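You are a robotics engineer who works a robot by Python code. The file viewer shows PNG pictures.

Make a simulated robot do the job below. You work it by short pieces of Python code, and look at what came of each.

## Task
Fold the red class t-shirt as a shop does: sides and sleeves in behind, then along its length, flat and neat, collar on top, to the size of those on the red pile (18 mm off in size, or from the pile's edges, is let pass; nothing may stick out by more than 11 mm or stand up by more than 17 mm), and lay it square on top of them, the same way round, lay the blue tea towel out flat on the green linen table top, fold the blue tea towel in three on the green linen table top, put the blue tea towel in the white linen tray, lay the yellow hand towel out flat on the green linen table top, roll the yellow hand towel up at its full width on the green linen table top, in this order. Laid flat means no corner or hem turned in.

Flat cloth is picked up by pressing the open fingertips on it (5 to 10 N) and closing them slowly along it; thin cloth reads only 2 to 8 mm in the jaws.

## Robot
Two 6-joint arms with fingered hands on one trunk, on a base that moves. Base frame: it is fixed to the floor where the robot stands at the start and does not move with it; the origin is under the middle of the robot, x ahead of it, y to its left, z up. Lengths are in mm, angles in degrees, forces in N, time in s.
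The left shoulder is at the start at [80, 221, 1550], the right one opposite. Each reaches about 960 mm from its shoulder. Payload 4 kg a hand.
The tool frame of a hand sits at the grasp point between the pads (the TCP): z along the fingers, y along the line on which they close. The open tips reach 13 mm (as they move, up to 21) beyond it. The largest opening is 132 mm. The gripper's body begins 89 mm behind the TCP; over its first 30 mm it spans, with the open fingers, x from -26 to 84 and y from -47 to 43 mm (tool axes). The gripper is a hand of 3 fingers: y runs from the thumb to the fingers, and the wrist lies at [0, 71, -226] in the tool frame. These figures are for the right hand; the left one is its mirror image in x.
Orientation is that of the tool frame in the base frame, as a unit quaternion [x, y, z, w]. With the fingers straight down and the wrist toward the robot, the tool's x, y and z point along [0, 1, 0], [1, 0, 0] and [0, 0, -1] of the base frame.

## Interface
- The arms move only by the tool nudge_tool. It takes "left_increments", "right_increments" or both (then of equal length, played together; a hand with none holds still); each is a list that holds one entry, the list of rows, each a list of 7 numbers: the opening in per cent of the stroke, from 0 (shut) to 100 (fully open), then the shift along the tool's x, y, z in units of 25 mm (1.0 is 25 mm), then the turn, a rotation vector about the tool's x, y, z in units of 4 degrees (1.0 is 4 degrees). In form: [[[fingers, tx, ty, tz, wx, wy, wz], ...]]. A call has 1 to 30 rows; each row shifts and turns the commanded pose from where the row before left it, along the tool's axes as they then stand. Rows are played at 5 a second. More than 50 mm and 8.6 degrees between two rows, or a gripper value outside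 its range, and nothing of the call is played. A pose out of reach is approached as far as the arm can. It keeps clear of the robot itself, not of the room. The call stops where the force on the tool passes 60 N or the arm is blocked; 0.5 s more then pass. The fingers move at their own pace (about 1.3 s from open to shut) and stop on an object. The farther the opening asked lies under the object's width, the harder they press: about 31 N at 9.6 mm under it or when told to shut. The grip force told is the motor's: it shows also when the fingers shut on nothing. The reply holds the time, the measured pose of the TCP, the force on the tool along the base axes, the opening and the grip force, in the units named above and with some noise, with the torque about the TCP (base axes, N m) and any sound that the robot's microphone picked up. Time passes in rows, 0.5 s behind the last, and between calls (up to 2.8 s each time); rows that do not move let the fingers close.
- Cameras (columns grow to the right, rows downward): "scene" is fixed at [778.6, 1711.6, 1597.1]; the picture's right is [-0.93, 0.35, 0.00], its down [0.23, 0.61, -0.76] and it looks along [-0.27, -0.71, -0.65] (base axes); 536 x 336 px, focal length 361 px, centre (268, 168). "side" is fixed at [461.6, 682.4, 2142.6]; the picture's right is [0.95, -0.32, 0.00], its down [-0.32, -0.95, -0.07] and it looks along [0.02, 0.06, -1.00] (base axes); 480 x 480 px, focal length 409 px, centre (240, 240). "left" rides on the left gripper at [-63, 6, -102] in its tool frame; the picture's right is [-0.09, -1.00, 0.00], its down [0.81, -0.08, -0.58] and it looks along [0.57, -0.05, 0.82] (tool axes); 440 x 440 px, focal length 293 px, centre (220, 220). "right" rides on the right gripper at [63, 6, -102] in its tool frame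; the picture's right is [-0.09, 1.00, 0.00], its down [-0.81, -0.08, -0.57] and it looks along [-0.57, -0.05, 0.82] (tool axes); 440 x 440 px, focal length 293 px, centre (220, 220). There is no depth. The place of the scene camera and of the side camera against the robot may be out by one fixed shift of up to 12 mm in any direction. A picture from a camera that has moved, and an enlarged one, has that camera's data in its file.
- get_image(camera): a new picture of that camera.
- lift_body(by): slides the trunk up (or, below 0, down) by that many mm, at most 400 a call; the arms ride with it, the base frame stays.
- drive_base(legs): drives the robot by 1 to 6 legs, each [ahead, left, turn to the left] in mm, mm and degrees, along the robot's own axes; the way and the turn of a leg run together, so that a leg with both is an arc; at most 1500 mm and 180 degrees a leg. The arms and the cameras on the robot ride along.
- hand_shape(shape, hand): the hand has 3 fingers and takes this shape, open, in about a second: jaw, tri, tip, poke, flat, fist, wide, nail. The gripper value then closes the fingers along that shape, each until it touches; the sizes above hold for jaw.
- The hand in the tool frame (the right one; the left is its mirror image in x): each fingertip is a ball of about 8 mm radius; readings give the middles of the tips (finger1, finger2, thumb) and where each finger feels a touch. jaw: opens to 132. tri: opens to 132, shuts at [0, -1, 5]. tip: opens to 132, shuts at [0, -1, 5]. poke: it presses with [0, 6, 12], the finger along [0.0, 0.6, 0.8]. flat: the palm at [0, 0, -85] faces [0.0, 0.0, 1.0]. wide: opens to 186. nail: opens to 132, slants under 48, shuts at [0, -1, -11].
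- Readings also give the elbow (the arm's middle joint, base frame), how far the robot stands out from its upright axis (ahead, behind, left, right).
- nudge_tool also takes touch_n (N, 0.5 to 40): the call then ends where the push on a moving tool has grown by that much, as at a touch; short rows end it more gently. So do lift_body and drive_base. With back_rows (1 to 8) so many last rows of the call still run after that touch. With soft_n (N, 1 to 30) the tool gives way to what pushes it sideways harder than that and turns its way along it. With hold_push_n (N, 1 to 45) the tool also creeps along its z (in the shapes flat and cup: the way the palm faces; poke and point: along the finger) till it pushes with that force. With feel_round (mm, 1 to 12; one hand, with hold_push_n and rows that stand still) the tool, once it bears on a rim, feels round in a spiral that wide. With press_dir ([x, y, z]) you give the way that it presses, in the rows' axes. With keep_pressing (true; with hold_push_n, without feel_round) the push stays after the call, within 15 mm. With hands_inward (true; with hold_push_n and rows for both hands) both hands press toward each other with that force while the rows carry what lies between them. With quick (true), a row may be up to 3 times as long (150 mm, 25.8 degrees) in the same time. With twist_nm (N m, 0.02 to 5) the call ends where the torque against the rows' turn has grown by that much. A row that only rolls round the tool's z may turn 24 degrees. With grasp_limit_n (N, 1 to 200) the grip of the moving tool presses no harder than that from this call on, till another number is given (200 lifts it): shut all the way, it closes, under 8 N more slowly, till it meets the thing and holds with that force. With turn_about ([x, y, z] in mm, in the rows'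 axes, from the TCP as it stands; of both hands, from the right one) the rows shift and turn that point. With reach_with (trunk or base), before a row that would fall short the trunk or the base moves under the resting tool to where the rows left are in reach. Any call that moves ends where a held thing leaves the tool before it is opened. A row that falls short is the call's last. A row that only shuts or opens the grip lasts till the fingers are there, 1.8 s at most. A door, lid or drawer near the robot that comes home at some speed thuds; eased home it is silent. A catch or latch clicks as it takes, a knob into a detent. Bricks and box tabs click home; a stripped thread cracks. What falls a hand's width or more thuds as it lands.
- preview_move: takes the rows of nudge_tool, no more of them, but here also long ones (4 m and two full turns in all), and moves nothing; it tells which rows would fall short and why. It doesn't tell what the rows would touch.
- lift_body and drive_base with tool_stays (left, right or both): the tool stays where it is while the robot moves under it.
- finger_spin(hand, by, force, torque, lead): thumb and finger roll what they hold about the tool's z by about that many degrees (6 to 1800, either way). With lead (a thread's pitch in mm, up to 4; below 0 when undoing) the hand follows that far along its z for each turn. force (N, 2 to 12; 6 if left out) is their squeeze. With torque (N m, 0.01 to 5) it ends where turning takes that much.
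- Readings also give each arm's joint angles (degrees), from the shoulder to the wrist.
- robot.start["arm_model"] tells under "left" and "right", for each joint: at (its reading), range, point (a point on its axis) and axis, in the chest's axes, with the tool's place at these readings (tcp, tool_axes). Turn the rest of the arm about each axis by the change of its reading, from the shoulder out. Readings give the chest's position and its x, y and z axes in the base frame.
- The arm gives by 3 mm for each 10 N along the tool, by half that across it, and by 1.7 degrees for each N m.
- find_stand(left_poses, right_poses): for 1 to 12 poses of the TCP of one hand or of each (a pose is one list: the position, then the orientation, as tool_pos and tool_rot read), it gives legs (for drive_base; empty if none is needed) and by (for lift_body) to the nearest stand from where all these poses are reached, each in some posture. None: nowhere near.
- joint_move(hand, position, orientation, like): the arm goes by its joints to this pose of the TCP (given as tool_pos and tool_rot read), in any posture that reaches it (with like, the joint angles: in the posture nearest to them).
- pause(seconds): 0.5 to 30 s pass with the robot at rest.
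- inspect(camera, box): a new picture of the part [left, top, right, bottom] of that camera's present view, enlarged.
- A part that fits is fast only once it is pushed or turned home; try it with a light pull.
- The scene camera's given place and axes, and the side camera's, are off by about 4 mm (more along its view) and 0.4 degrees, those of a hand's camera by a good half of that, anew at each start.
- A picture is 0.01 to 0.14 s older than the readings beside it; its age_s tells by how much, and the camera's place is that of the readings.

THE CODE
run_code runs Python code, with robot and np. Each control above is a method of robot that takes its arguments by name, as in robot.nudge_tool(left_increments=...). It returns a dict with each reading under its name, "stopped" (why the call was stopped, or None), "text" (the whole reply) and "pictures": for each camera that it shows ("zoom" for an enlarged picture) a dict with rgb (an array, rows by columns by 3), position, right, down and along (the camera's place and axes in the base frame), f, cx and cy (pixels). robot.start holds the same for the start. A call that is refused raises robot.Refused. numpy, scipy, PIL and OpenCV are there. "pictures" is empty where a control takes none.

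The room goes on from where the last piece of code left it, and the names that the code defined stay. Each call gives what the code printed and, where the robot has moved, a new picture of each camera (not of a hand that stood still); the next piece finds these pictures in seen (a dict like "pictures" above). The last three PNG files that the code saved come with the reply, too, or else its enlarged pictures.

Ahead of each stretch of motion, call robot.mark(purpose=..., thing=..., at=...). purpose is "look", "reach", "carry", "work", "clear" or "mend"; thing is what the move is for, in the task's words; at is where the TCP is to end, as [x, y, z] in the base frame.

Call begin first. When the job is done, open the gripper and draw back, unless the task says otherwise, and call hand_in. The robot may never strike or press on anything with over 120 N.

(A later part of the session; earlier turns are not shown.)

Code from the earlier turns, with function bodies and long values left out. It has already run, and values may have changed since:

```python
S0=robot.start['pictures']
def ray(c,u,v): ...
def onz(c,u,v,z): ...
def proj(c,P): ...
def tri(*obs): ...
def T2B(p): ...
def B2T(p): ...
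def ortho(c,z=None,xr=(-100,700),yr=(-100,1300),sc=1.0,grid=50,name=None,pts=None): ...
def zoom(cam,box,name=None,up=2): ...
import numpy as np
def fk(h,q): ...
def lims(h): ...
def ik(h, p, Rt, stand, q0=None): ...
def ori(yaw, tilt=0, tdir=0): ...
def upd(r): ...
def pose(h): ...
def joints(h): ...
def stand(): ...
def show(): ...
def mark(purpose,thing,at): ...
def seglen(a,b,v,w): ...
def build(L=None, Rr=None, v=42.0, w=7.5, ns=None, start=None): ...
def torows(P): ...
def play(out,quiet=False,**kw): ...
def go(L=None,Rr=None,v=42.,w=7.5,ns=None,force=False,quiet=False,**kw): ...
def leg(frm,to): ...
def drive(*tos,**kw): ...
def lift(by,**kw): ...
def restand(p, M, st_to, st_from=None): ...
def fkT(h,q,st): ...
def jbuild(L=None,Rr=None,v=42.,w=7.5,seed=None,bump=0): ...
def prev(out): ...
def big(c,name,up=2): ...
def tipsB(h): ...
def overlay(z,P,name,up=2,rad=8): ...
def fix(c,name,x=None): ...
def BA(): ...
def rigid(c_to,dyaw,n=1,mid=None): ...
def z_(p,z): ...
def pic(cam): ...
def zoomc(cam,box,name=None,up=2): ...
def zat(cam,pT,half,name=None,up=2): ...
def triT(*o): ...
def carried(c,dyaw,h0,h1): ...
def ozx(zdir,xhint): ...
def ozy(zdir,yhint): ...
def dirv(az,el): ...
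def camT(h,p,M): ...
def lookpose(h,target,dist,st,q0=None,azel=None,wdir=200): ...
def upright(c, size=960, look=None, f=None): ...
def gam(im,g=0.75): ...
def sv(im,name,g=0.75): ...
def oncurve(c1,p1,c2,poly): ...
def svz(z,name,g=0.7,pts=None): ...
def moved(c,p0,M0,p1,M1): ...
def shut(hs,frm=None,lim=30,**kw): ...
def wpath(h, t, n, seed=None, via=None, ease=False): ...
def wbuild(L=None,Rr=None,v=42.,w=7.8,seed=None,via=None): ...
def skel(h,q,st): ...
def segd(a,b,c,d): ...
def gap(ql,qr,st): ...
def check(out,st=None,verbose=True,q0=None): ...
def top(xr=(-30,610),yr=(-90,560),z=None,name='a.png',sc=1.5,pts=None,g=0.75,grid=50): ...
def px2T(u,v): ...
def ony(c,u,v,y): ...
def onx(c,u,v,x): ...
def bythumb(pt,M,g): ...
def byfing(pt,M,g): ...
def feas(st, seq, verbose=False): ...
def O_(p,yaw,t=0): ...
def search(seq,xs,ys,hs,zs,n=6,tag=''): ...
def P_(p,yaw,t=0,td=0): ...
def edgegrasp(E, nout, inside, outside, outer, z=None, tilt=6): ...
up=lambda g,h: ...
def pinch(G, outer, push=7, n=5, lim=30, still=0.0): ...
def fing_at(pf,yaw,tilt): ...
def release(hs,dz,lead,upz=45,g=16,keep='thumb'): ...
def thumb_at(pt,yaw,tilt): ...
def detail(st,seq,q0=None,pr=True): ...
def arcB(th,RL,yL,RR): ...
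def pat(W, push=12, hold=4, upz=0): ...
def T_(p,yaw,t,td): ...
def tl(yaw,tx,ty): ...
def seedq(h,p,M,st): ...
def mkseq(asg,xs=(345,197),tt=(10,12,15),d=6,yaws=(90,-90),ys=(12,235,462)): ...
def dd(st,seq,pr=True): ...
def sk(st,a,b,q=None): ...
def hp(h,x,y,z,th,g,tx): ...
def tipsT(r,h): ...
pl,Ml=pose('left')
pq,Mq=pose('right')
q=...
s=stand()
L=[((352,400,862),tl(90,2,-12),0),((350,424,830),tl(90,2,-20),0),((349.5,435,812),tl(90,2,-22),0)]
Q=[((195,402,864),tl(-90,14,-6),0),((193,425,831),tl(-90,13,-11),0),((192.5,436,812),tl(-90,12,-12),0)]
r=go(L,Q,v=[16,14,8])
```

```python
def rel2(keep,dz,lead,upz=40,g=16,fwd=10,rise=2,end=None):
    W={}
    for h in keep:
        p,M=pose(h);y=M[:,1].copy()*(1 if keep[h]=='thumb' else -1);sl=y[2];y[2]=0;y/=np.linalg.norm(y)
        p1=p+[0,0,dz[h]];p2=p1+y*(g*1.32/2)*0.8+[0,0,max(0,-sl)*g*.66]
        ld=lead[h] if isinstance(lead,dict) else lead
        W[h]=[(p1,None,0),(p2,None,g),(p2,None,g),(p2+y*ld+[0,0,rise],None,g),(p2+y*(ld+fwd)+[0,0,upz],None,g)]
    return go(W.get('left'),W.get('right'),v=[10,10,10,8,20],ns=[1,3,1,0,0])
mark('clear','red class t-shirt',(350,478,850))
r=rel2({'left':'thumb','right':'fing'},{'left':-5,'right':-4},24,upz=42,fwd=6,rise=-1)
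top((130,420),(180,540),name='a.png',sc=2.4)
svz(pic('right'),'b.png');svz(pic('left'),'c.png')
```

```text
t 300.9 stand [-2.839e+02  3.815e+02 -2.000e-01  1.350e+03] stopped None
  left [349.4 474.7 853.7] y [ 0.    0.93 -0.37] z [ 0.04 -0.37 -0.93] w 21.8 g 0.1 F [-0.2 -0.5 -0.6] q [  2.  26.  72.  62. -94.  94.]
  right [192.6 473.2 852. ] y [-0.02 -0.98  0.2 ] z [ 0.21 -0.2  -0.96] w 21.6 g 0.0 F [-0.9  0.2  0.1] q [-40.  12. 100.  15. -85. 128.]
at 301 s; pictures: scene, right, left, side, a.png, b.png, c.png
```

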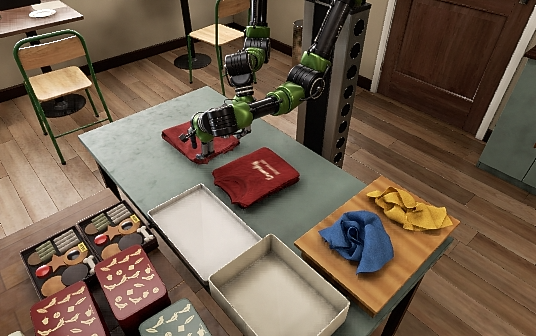

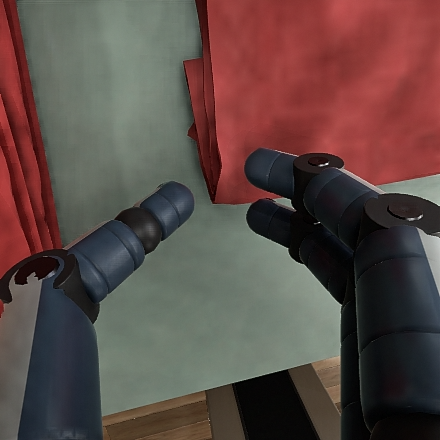

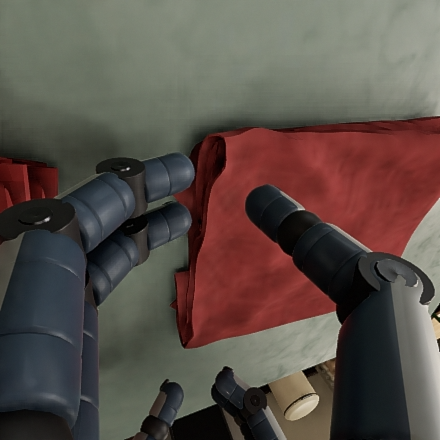

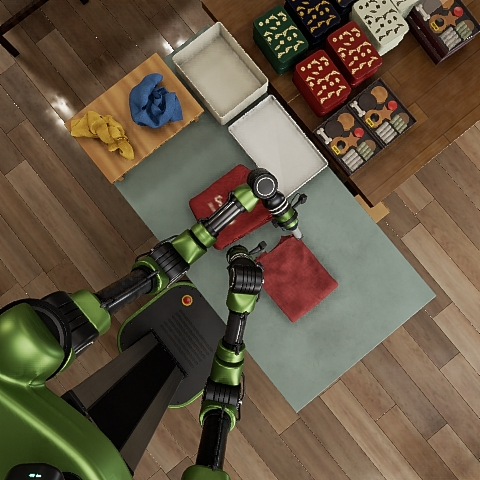

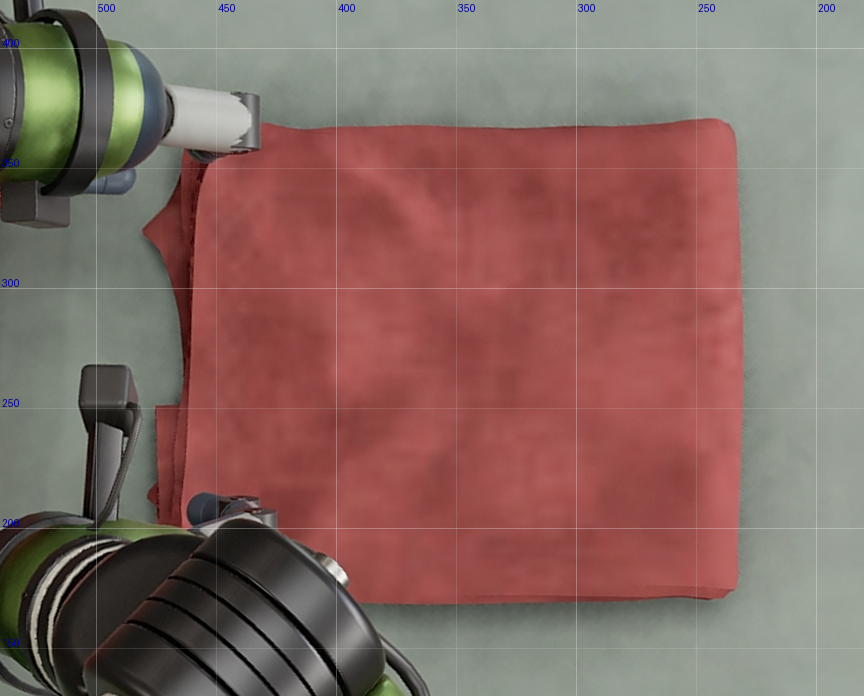

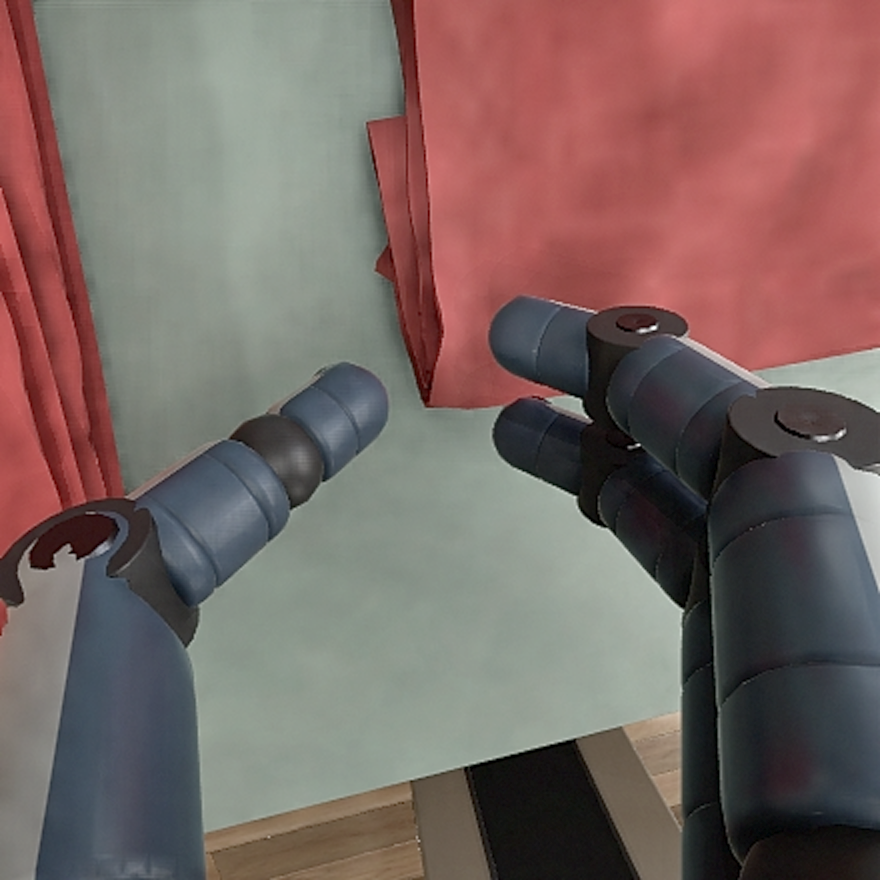

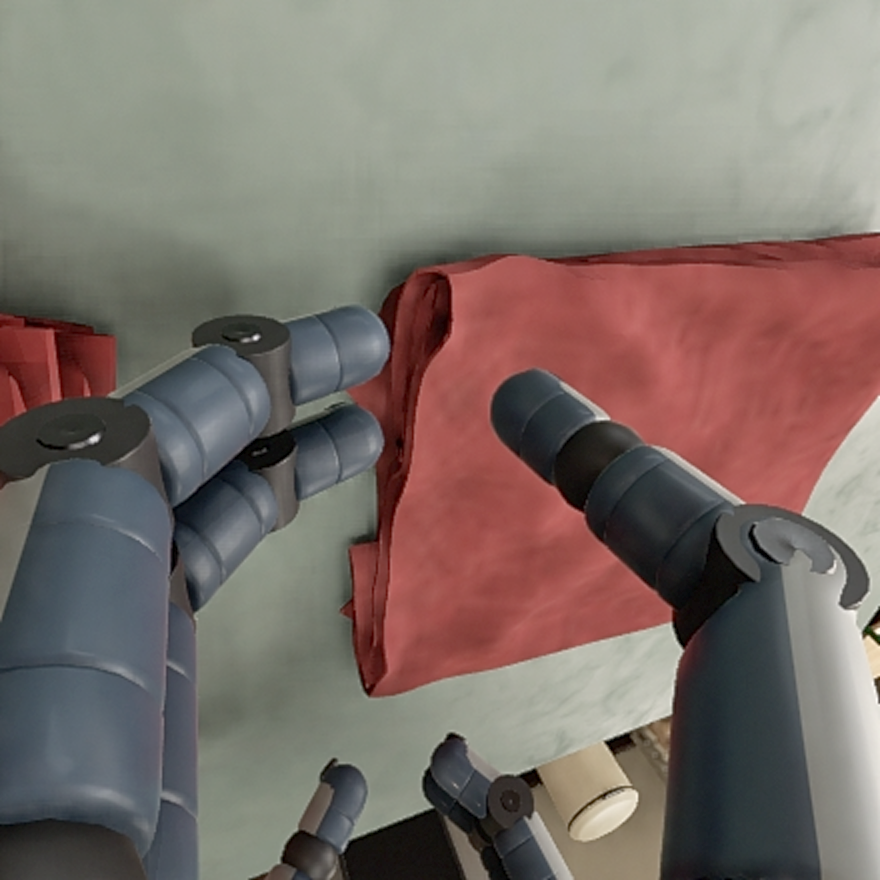

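```python
print(B2T(fix(S0['side'],'side')['position']),B2T(fix(S0['scene'],'scene')['position']))
img=np.array(S0['side']['rgb']) 
zl=pic('left');zr=pic('right');zc=zat('scene',(270,470,790),120);svz(zc,'b.png')
zc2=zat('scene',(260,655,800),130);svz(zc2,'c.png')
top((100,420),(420,800),z=812,name='a.png',sc=2.4)
print('near corner',triT((zr,427,406),(zl,368,695)),'flap',triT((zr,367,122),(zl,349,546)),'neck',triT((zr,376,269),(zl,339,612)))
```

```text
[ 150.70672624  484.3015335  2142.22057641] [ 800.24151465 1333.5926119  1590.94919339]
near corner (array([176.9, 469.9, 801.9]), [0.2, 0.2]) flap (array([252.8, 474.4, 787.2]), [0.7, 0.7]) neck (array([215.3, 478. , 785.7]), [0.8, 0.8])
at 301 s; pictures: b.png, c.png, a.png
```

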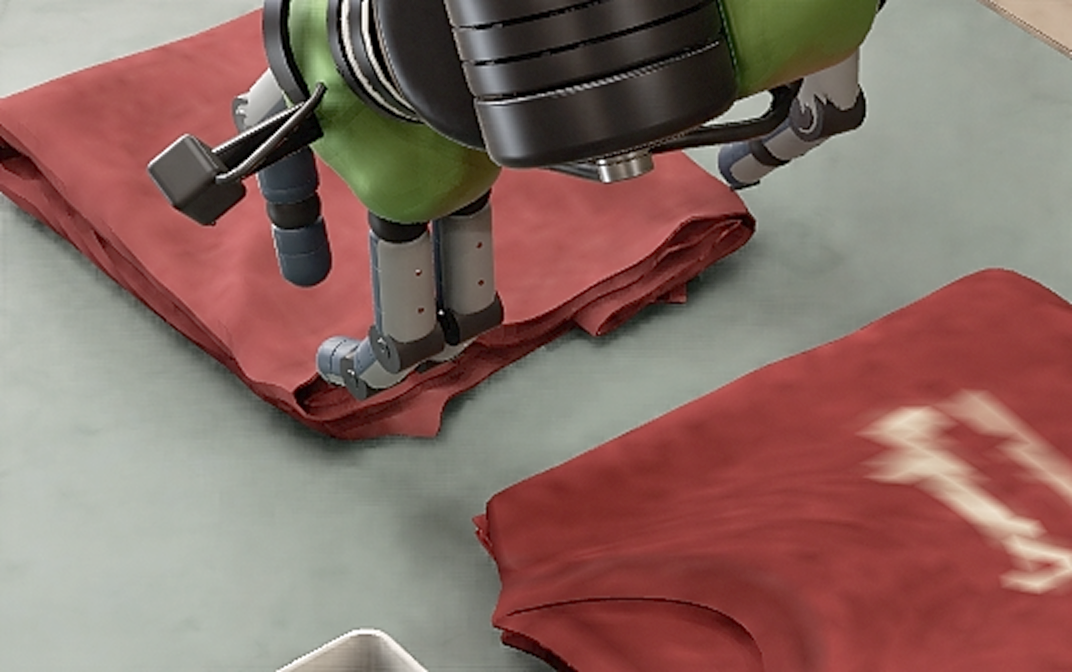

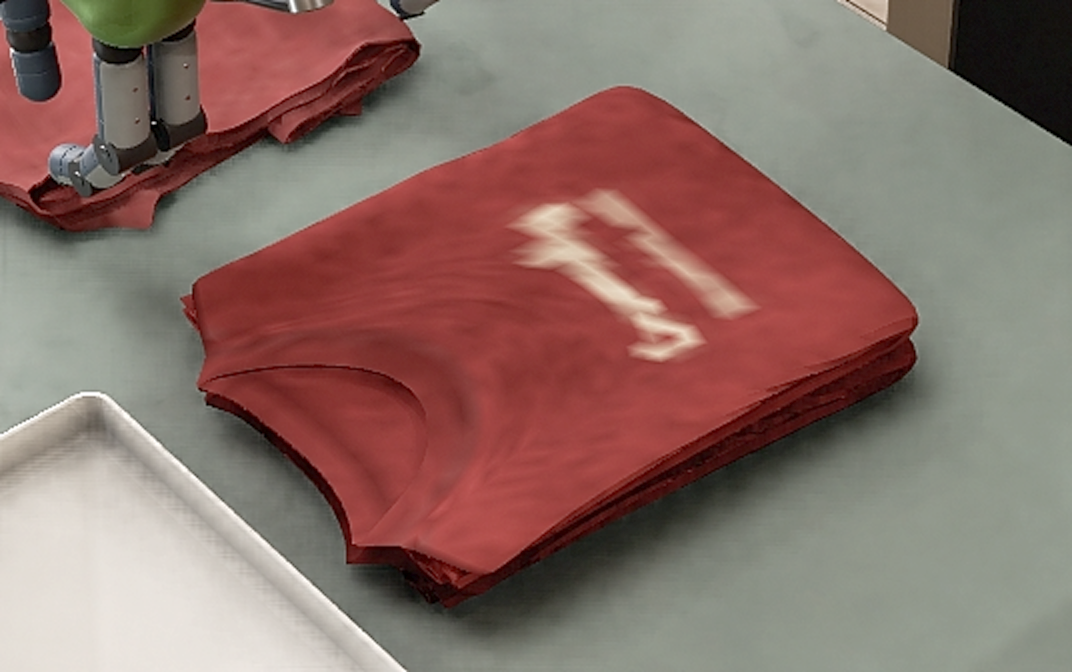

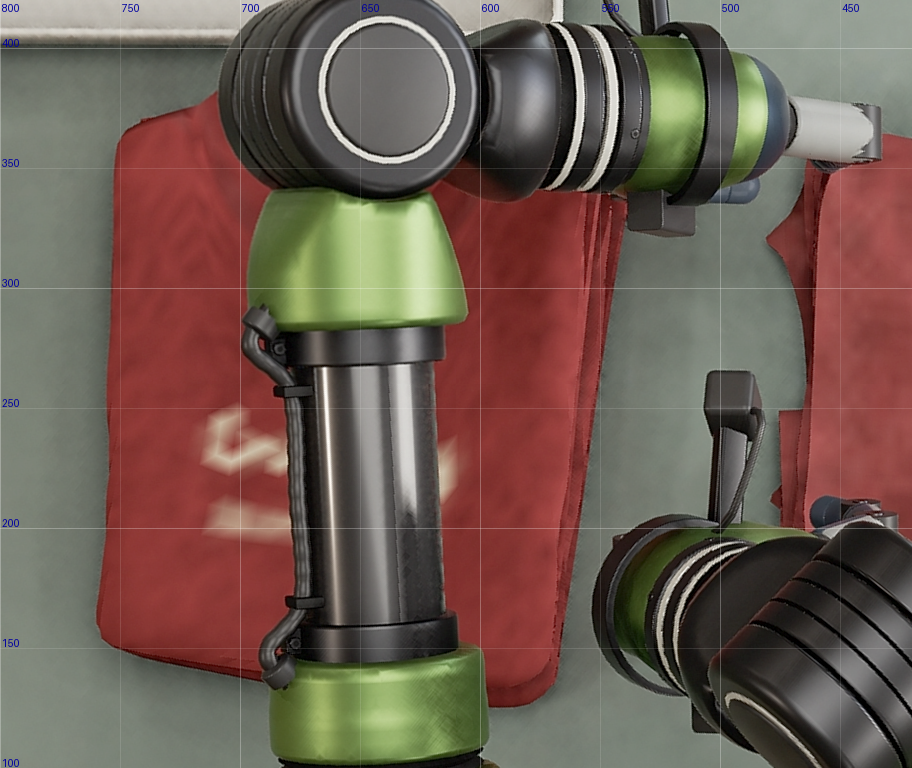

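```python
def hq(h,x,y,z,th,g,tx):
    M=tl(90 if h=='left' else -90,tx,th)
    return (bythumb if h=='left' else byfing)((x,y,z),M,g)
st=stand();q={h:joints(h) for h in('left','right')}
for a,b in[(hq('left',346,430,810,-6,43,0),hq('right',195,438,812,-5,36,10)),(hq('left',346,418,802,-12,43,0),hq('right',195,420,802,-12,36,10)),(hq('left',346,418,802,-25,5,0),hq('right',195,420,802,-18,5,10))]:
    o,g_,q=sk(st,a,b,q);print(o,g_)
A=hq('left',346,430,811,-6,43,0);B=hq('right',195,438,813,-5,36,11)
mark('reach','red class t-shirt',A[0])
r=go([up(A,22),A],[up(B,22),B],v=[16,11])
print(tipsT(r,'left'),tipsT(r,'right'))
svz(pic('right'),'b.png');svz(pic('left'),'a.png')
```

```text
[('l', 0, 24, [-4, 27, 68, 46, -91, 96]), ('r', 0, 38, [-36, 10, 95, 23, -77, 123])] (27, 1, 2)
[('l', 0, 27, [-3, 27, 64, 52, -88, 93]), ('r', 0, 36, [-38, 11, 93, 17, -79, 124])] (32, 1, 2)
[('l', 0, 28, [-1, 28, 58, 65, -87, 87]), ('r', 0, 32, [-38, 11, 93, 12, -83, 125])] (34, 2, 4)
left rows 5 err (0, 0) margin (21, 0, [3.0, 26.0, 71.0, 62.0, -94.0, 94.0]) jump 5 qend [ -4.  27.  68.  46. -91.  97.]
right rows 5 err (0, 0) margin (30, 0, [-40.0, 13.0, 98.0, 15.0, -85.0, 128.0]) jump 3 qend [-37.  10.  96.  22. -77. 123.]
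gap (22, 1, 2, 3)
Traceback (most recent call last):
  File "code118", line 9, in <module>
    r=go([up(A,22),A],[up(B,22),B],v=[16,11])
Exception: out of reach by my model
at 301 s; pictures: none, as the robot has not moved
```

```python
def layp(xc,z,phL,phR,yawL=168,yawR=-2,ax=-3.3,sp=(0,0)):
    yc=661+(xc-137)*np.tan(np.radians(ax));a=np.radians(ax);n=np.array([-np.sin(a),np.cos(a),0])
    c=np.array([xc,yc,z])
    return (c+n*76.5,tl(yawL,-phL,sp[0])),(c-n*74.5,tl(yawR,-phR,sp[1]))
q00={h:joints(h) for h in('left','right')}
for bx,by in[(-283,500),(-220,480),(-220,540),(-180,480),(-180,540),(-180,600)]:
    print('stand',bx,by)
    o,g_,q=sk((bx,by,0,1350),hq('left',346,418,802,-12,43,0),hq('right',195,420,802,-12,36,11),q00);print('  pick',o,g_)
    q['left']=q['left']+[0,0,0,-40,0,50];q['right']=q['right']+[20,0,0,-15,-20,-90]
    for zc,xc,z,pL,pR in[(1550,135,1030,0,-20),(1400,348,835,15,0)]:
        o,g_,q=sk((bx,by,0,zc),*layp(xc,z,pL,pR,sp=(0,12)),q);print('  ',zc,o,g_)
```

```text
stand -283 500
  pick [('l', 0, 38, [-15, 31, 58, 51, -77, 99]), ('r', 0, 30, [-24, 1, 105, 22, -85, 112])] (35, 2, 4)
   1550 [('l', 0, 11, [7, -15, 124, 13, -71, 161]), ('r', 4, 0, [-39, 6, 104, 24, -115, 46])] (42, 2, 4)
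   1400 [('l', 0, 6, [2, 26, 68, 9, -71, 166]), ('r', 18, 10, [-22, 56, 12, 25, -99, 17])] (51, 2, 4)
stand -220 480
  pick [('l', 0, 33, [-15, 19, 77, 50, -82, 104]), ('r', 0, 32, [-31, -6, 112, 19, -83, 119])] (35, 2, 4)
   1550 [('l', 0, 16, [15, -25, 131, 18, -71, 153]), ('r', 0, 1, [-47, 1, 109, 25, -114, 55])] (42, 2, 4)
   1400 [('l', 0, 8, [5, 16, 83, 10, -76, 164]), ('r', 0, 4, [-26, 43, 36, 28, -111, 26])] (40, 2, 4)
stand -220 540
  pick [('l', 0, 39, [-21, 22, 72, 49, -76, 107]), ('r', 0, 29, [-22, -10, 116, 22, -86, 110])] (35, 2, 4)
   1550 [('l', 0, 3, [-1, -26, 132, 7, -67, 169]), ('r', 5, 0, [-41, -6, 116, 25, -115, 48])] (43, 2, 4)
   1400 [('l', 0, 1, [-2, 16, 84, 7, -75, 171]), ('r', 12, 0, [-21, 39, 42, 26, -115, 23])] (34, 2, 4)
stand -180 480
  pick [('l', 0, 32, [-16, 12, 86, 50, -83, 106]), ('r', 0, 30, [-35, -11, 117, 17, -81, 122])] (35, 2, 4)
   1550 [('l', 0, 12, [18, -32, 135, 20, -69, 149]), ('r', 0, 3, [-52, -2, 113, 25, -112, 59])] (42, 2, 4)
   1400 [('l', 0, 8, [5, 10, 92, 10, -78, 164]), ('r', 7, 0, [-28, 34, 52, 31, -115, 32])] (37, 2, 4)
stand -180 540
  pick [('l', 0, 38, [-23, 16, 81, 48, -77, 110]), ('r', 0, 26, [-25, -16, 121, 21, -84, 113])] (35, 2, 4)
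   1550 [('l', 0, 3, [-2, -33, 136, 7, -64, 169]), ('r', 0, 0, [-45, -9, 120, 25, -115, 53])] (42, 2, 4)
   1400 [('l', 0, 1, [-2, 9, 92, 7, -77, 171]), ('r', 31, 0, [-23, 27, 61, 29, -115, 29])] (31, 2, 4)
stand -180 600
  pick [('l', 0, 44, [-29, 20, 75, 47, -71, 113]), ('r', 0, 24, [-12, -19, 123, 25, -88, 101])] (35, 2, 4)
   1550 [('l', 28, 0, [-9, -32, 135, 10, -62, 172]), ('r', 7, 0, [-37, -17, 126, 24, -115, 44])] (67, 2, 4)
   1400 [('l', 21, 0, [-8, 10, 91, 8, -76, 172]), ('r', 50, 0, [-17, 20, 71, 27, -115, 24])] (41, 2, 4)
at 301 s; pictures: none, as the robot has not moved
```

```python
mark('reach','red class t-shirt',A[0])
drive((-225,480,0));
r=go([up(A,30),A],[up(B,30),B],v=[30,11])
print(tipsT(r,'left'),tipsT(r,'right'))
svz(pic('right'),'b.png');svz(pic('left'),'a.png')
```

```text
t 303.1 stand [-221.8  483.8    0.  1351.2] stopped None
  left [410.6 573.9 853.3] y [ 0.    0.93 -0.37] z [ 0.04 -0.37 -0.93] w 21.8 g 0.1 F [-0.1  0.  -0.5] q [  2.  26.  72.  62. -94.  94.]
  right [252.6 573.5 851.6] y [-0.02 -0.98  0.2 ] z [ 0.21 -0.2  -0.96] w 21.6 g 0.0 F [ 0.1 -0.5 -0.7] q [-40.  12. 100.  15. -85. 128.]
t 305.2 stand [-221.8  483.8    0.  1350.1] stopped None
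  left [345.6 467.5 811.8] y [-0.   1.  -0.1] z [ 0.   -0.1  -0.99] w 56.0 g 0.0 F [-0.3 -0.2  0.1] q [-16.  20.  80.  44. -85. 108.]
  right [194.8 469.4 815.7] y [-0.01 -1.    0.09] z [ 0.2  -0.09 -0.98] w 45.7 g 0.1 F [ 0.9 -0.7 -0.1] q [-29.  -7. 115.  26. -82. 117.]
[array([357.7, 503.1, 803.2]), array([334.4, 502.1, 803.2]), array([345.2, 431. , 811.6])] [array([207.9, 438.2, 815.2]), array([183.5, 437.7, 810.1]), array([196.3, 500.8, 808.7])]
at 305 s; pictures: scene, right, left, side, b.png, a.png
```

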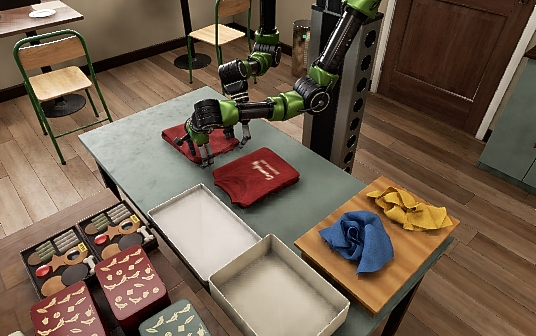

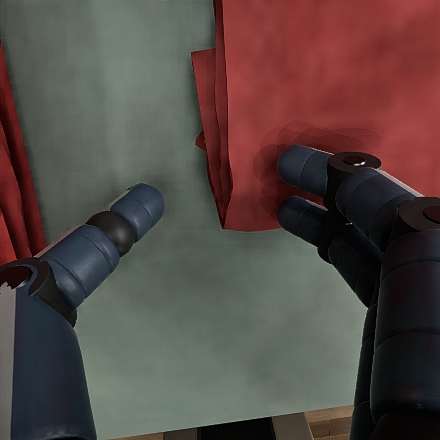

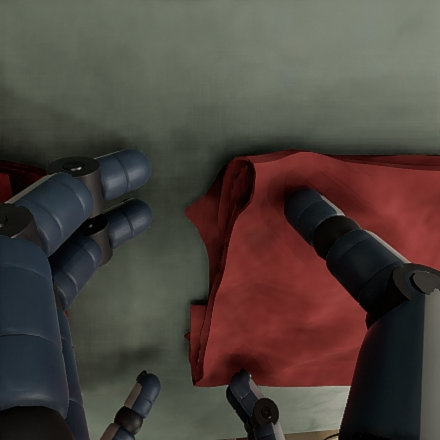

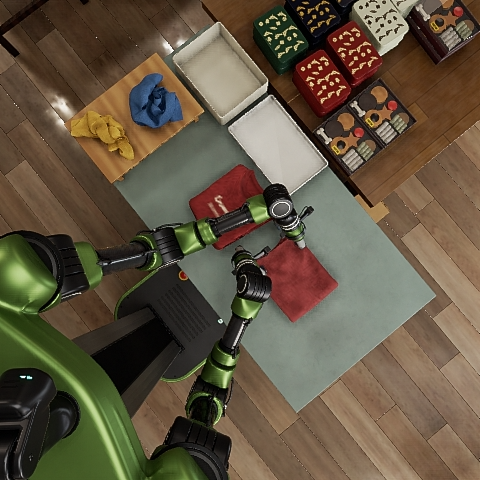

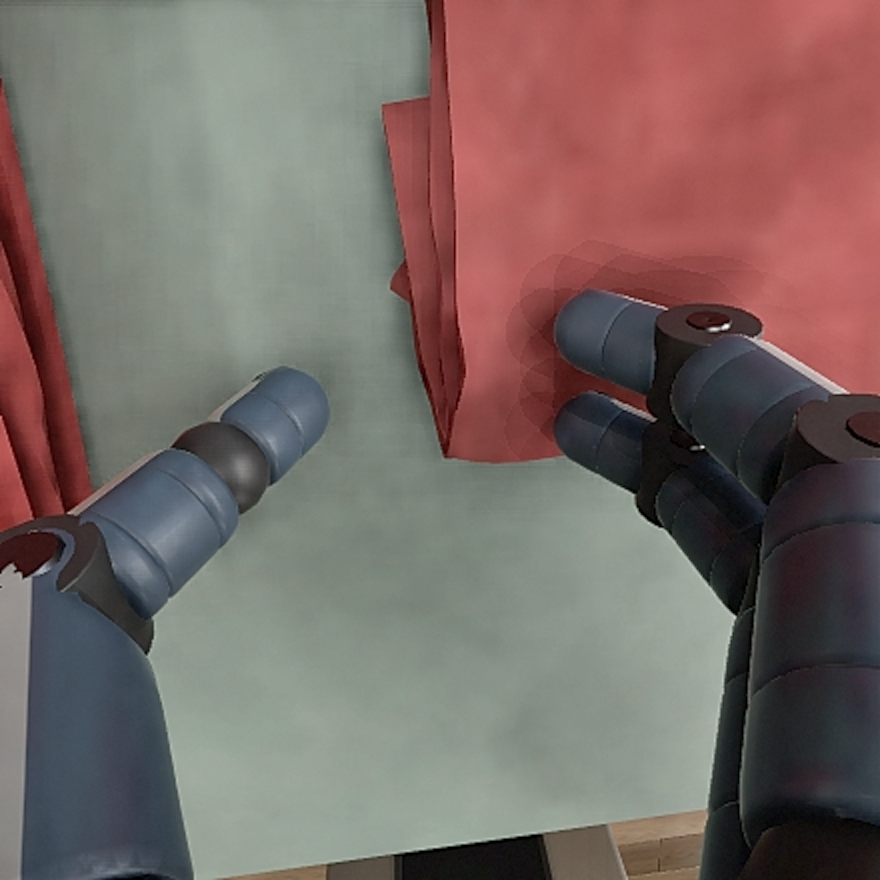

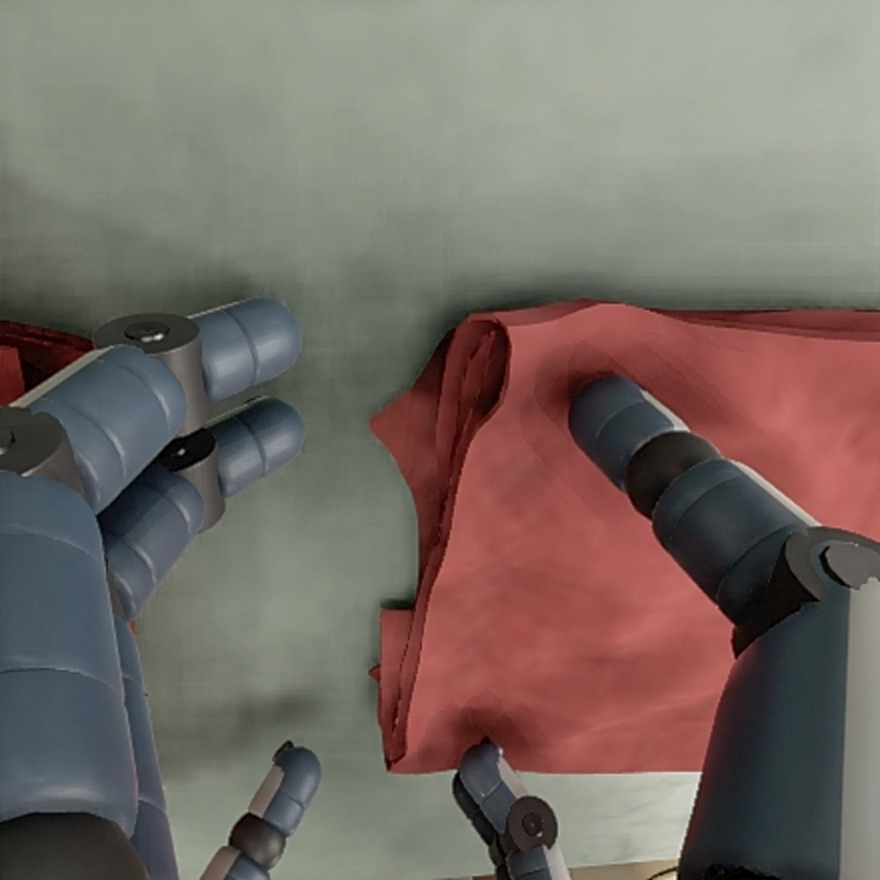

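```python
mark('work','red class t-shirt',(346,455,803))
A1=hq('left',346,430,806,-6,43,0);B1=hq('right',195,438,807,-5,36,11)
A2=hq('left',346,418,806,-6,43,0);B2=hq('right',195,419,807,-5,36,11)
r=go([A1,A1,A2,A2],[B1,B1,B2,B2],ns=[2,3,5,1],hold_push_n=2)
print(tipsT(r,'left'),tipsT(r,'right'))
svz(pic('right'),'b.png');svz(pic('left'),'a.png');top((130,420),(180,540),name='c.png',sc=2.4);
```

```text
t 307.9 stand [-221.8  483.8    0.  1350.1] stopped None
  left [345.8 452.8 798.6] y [-0.    0.99 -0.1 ] z [ 0.   -0.1  -0.99] w 56.3 g 0.0 F [0.2 1.3 1. ] q [-18.  20.  77.  44. -82. 108.]
  right [194.9 449.9 803.1] y [-0.01 -1.    0.08] z [ 0.19 -0.08 -0.98] w 45.9 g 0.0 F [0.7 0.1 0.1] q [-25.  -8. 114.  28. -82. 113.]
[array([357.8, 488.2, 789.9]), array([334.5, 487.3, 789.8]), array([345.3, 416.3, 798.6])] [array([208.2, 418.7, 802.3]), array([184. , 418.2, 798.4]), array([196.2, 481.3, 796.2])]
at 308 s; pictures: scene, right, left, side, b.png, a.png, c.png
```

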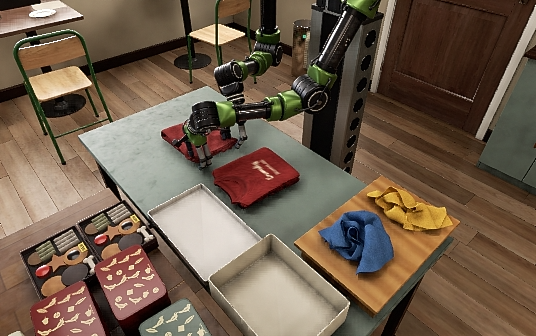

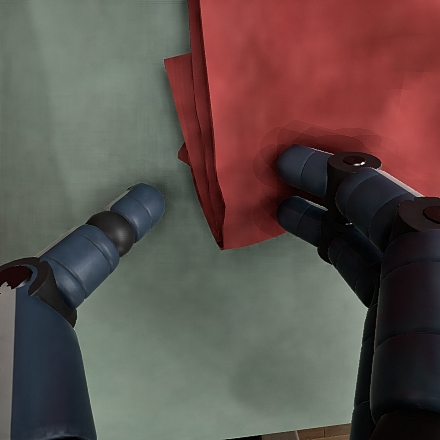

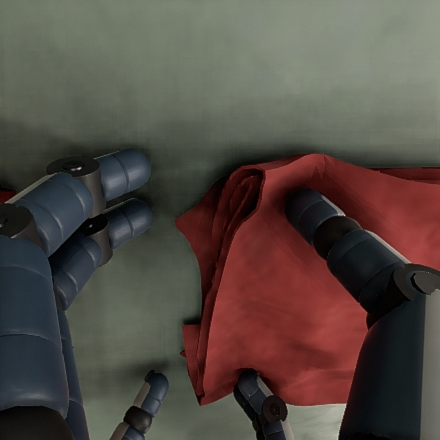

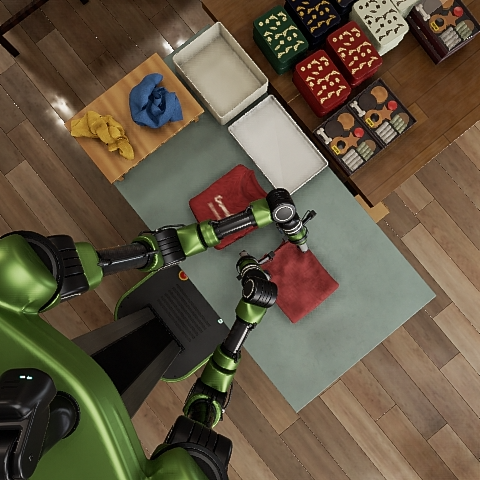

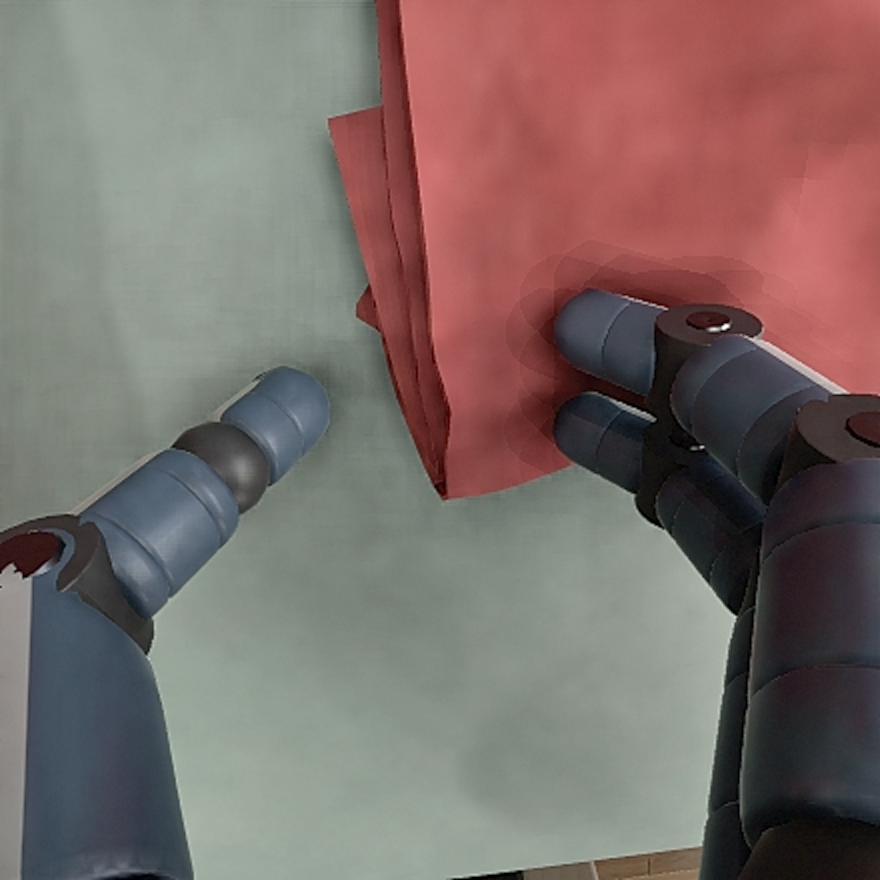

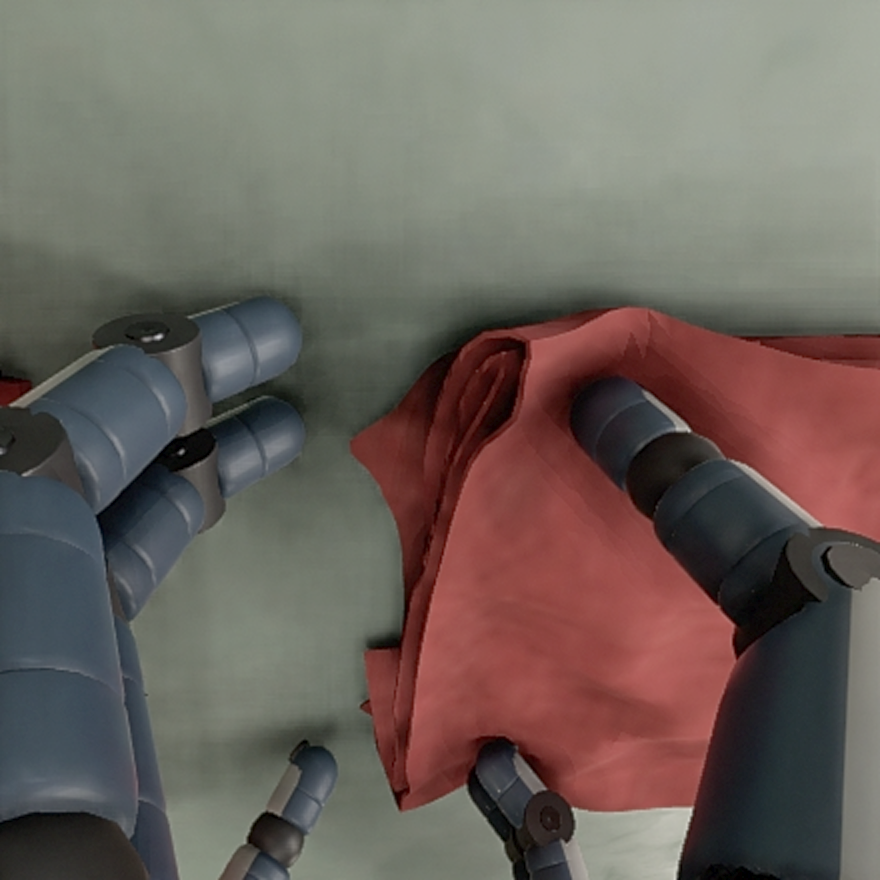

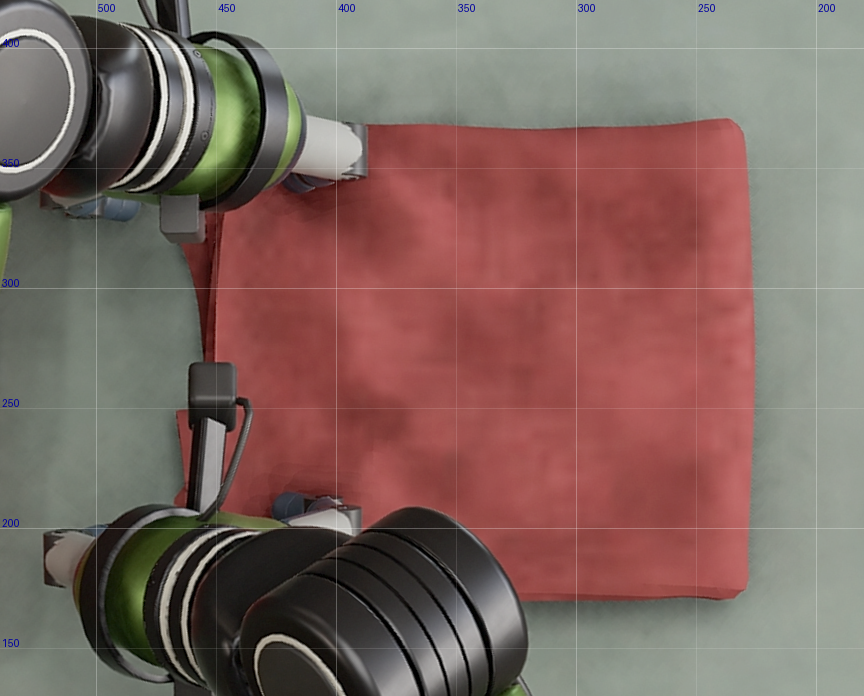

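```python
gl=[(43,-9),(43,-9),(35,-10.5),(28,-12.5),(21,-15),(15,-18),(9,-21),(4,-22),(0,-22),(0,-22)]
gr=[(36,-11),(36,-11),(30,-12.5),(24,-14),(19,-16),(14,-17.5),(9,-18),(4,-18),(0,-18),(0,-18)]
L=[hq('left',345.5,416.3-(3 if g<9 else 0),798.5,th,g,0) for g,th in gl];Q=[hq('right',196,418.4-(3 if g<9 else 0),800.3,th,g,11) for g,th in gr]
mark('work','red class t-shirt',L[-1][0])
r=go(L,Q,ns=[1,3,1,1,1,1,1,1,1,2],hold_push_n=7,grasp_limit_n=24)
print(tipsT(r,'left'),tipsT(r,'right'))
for h in('left','right'): print(h,r[h+'_fingertips'],r.get(h+'_touch'))
svz(pic('right'),'b.png');svz(pic('left'),'a.png');svz(zat('scene',(270,440,800),120),'c.png')
```

```text
t 311.1 stand [-221.8  483.8    0.  1350.8] stopped None
  left [346.5 420.8 798. ] y [ 0.    0.93 -0.38] z [-0.   -0.38 -0.93] w 12.7 g 24.2 F [-0.   0.9  4.4] q [-15.  20.  72.  61. -77.  98.]
  right [196.7 424.1 796.7] y [-0.03 -0.95  0.31] z [ 0.19 -0.31 -0.93] w 11.0 g 23.8 F [-1.2  1.5  5.8] q [-30.  -6. 112.  14. -86. 117.]
[array([358.5, 428.6, 791.1]), array([334.6, 428. , 791.8]), array([346.3, 415.2, 800.5])] [array([209.5, 416.9, 798.3]), array([185.5, 414.2, 795. ]), array([196.2, 429.8, 796.2])]
left [[-12.0, 9.8, 3.4], [11.9, 9.0, 3.0], [0.2, -6.1, -0.2]] None
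right [[12.6, 7.0, 3.2], [-11.6, 9.2, 2.6], [-0.4, -5.5, -1.4]] None
at 311 s; pictures: scene, right, left, side, b.png, a.png, c.png
```

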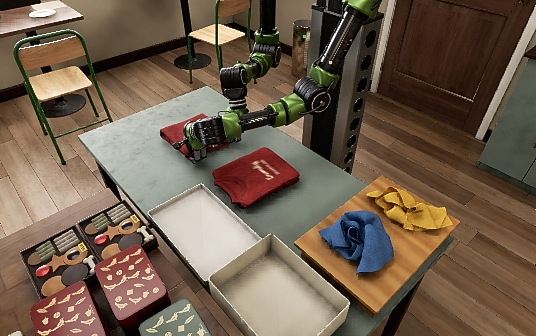

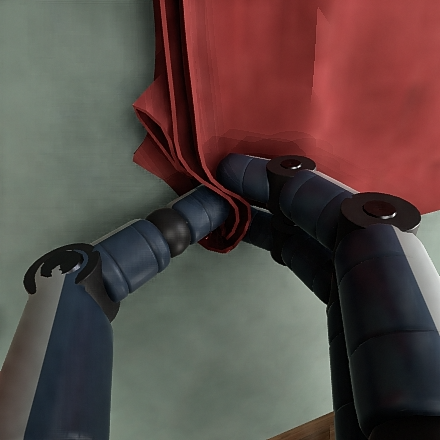

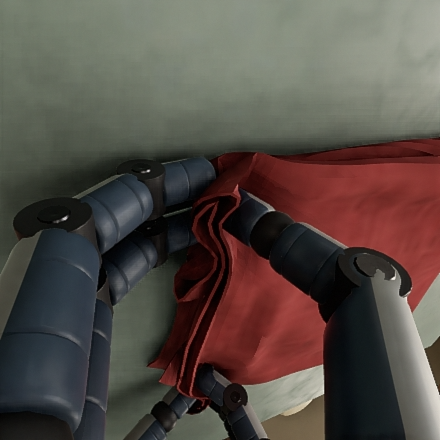

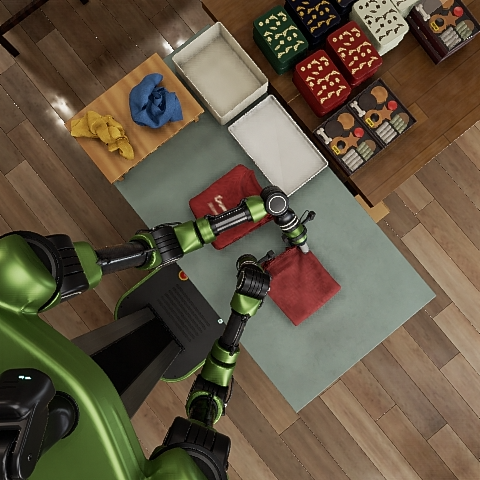

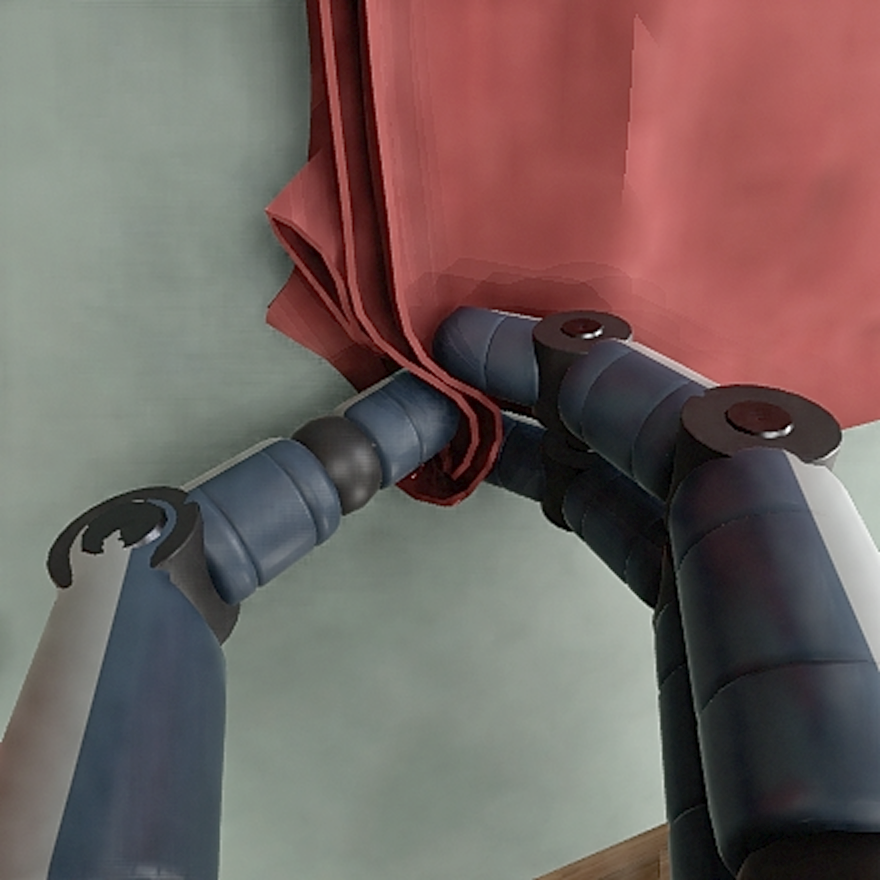

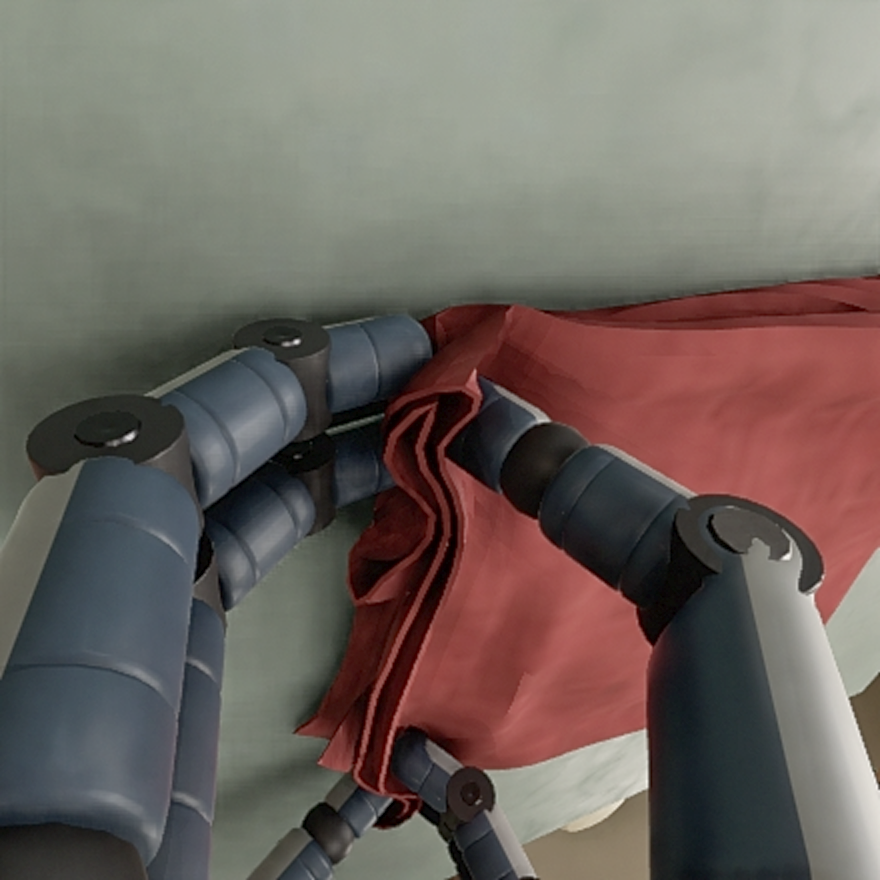

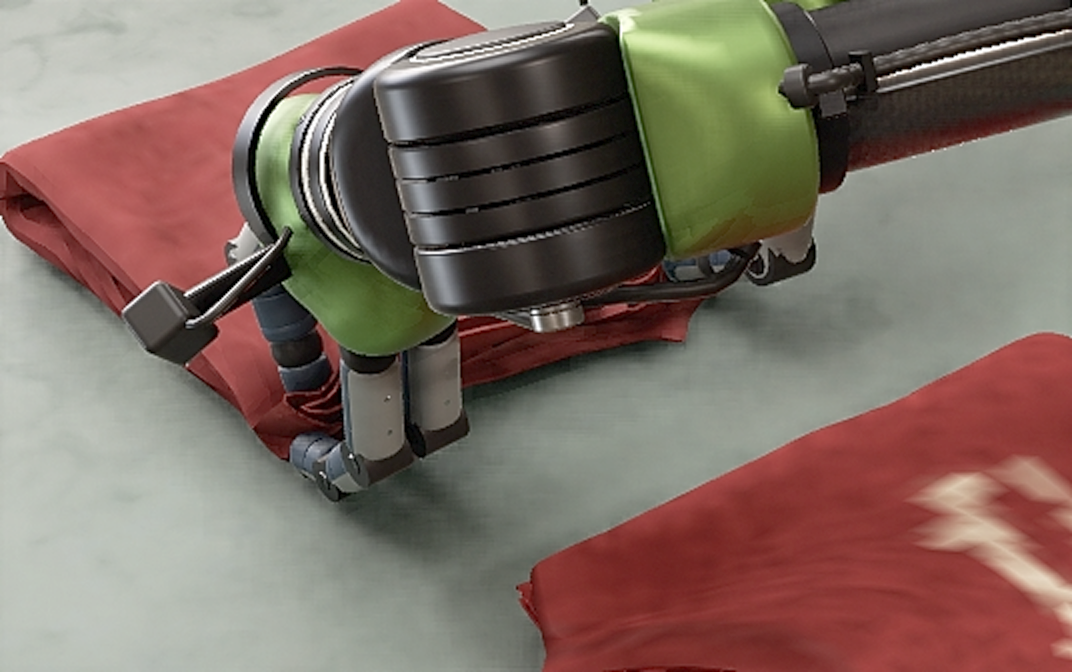

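```python
mark('carry','red class t-shirt',(348,649,835))
r=lift(50)
svz(pic('right'),'b.png');svz(pic('left'),'a.png');svz(zat('scene',(270,420,820),130),'c.png')
```

```text
t 312.5 stand [-221.8  483.7    0.  1399.9] stopped None
  left [344.9 419.7 845.9] y [-0.    0.93 -0.38] z [-0.   -0.38 -0.93] w 11.9 g 23.9 F [-0.4 -0.2 -0.4] q [-15.  20.  72.  61. -77.  99.]
  right [197.5 424.  844.8] y [-0.03 -0.95  0.31] z [ 0.19 -0.31 -0.93] w 9.0 g 23.2 F [-0.1 -0.4 -0.1] q [-29.  -6. 112.  14. -86. 117.]
at 313 s; pictures: scene, right, left, side, b.png, a.png, c.png
```

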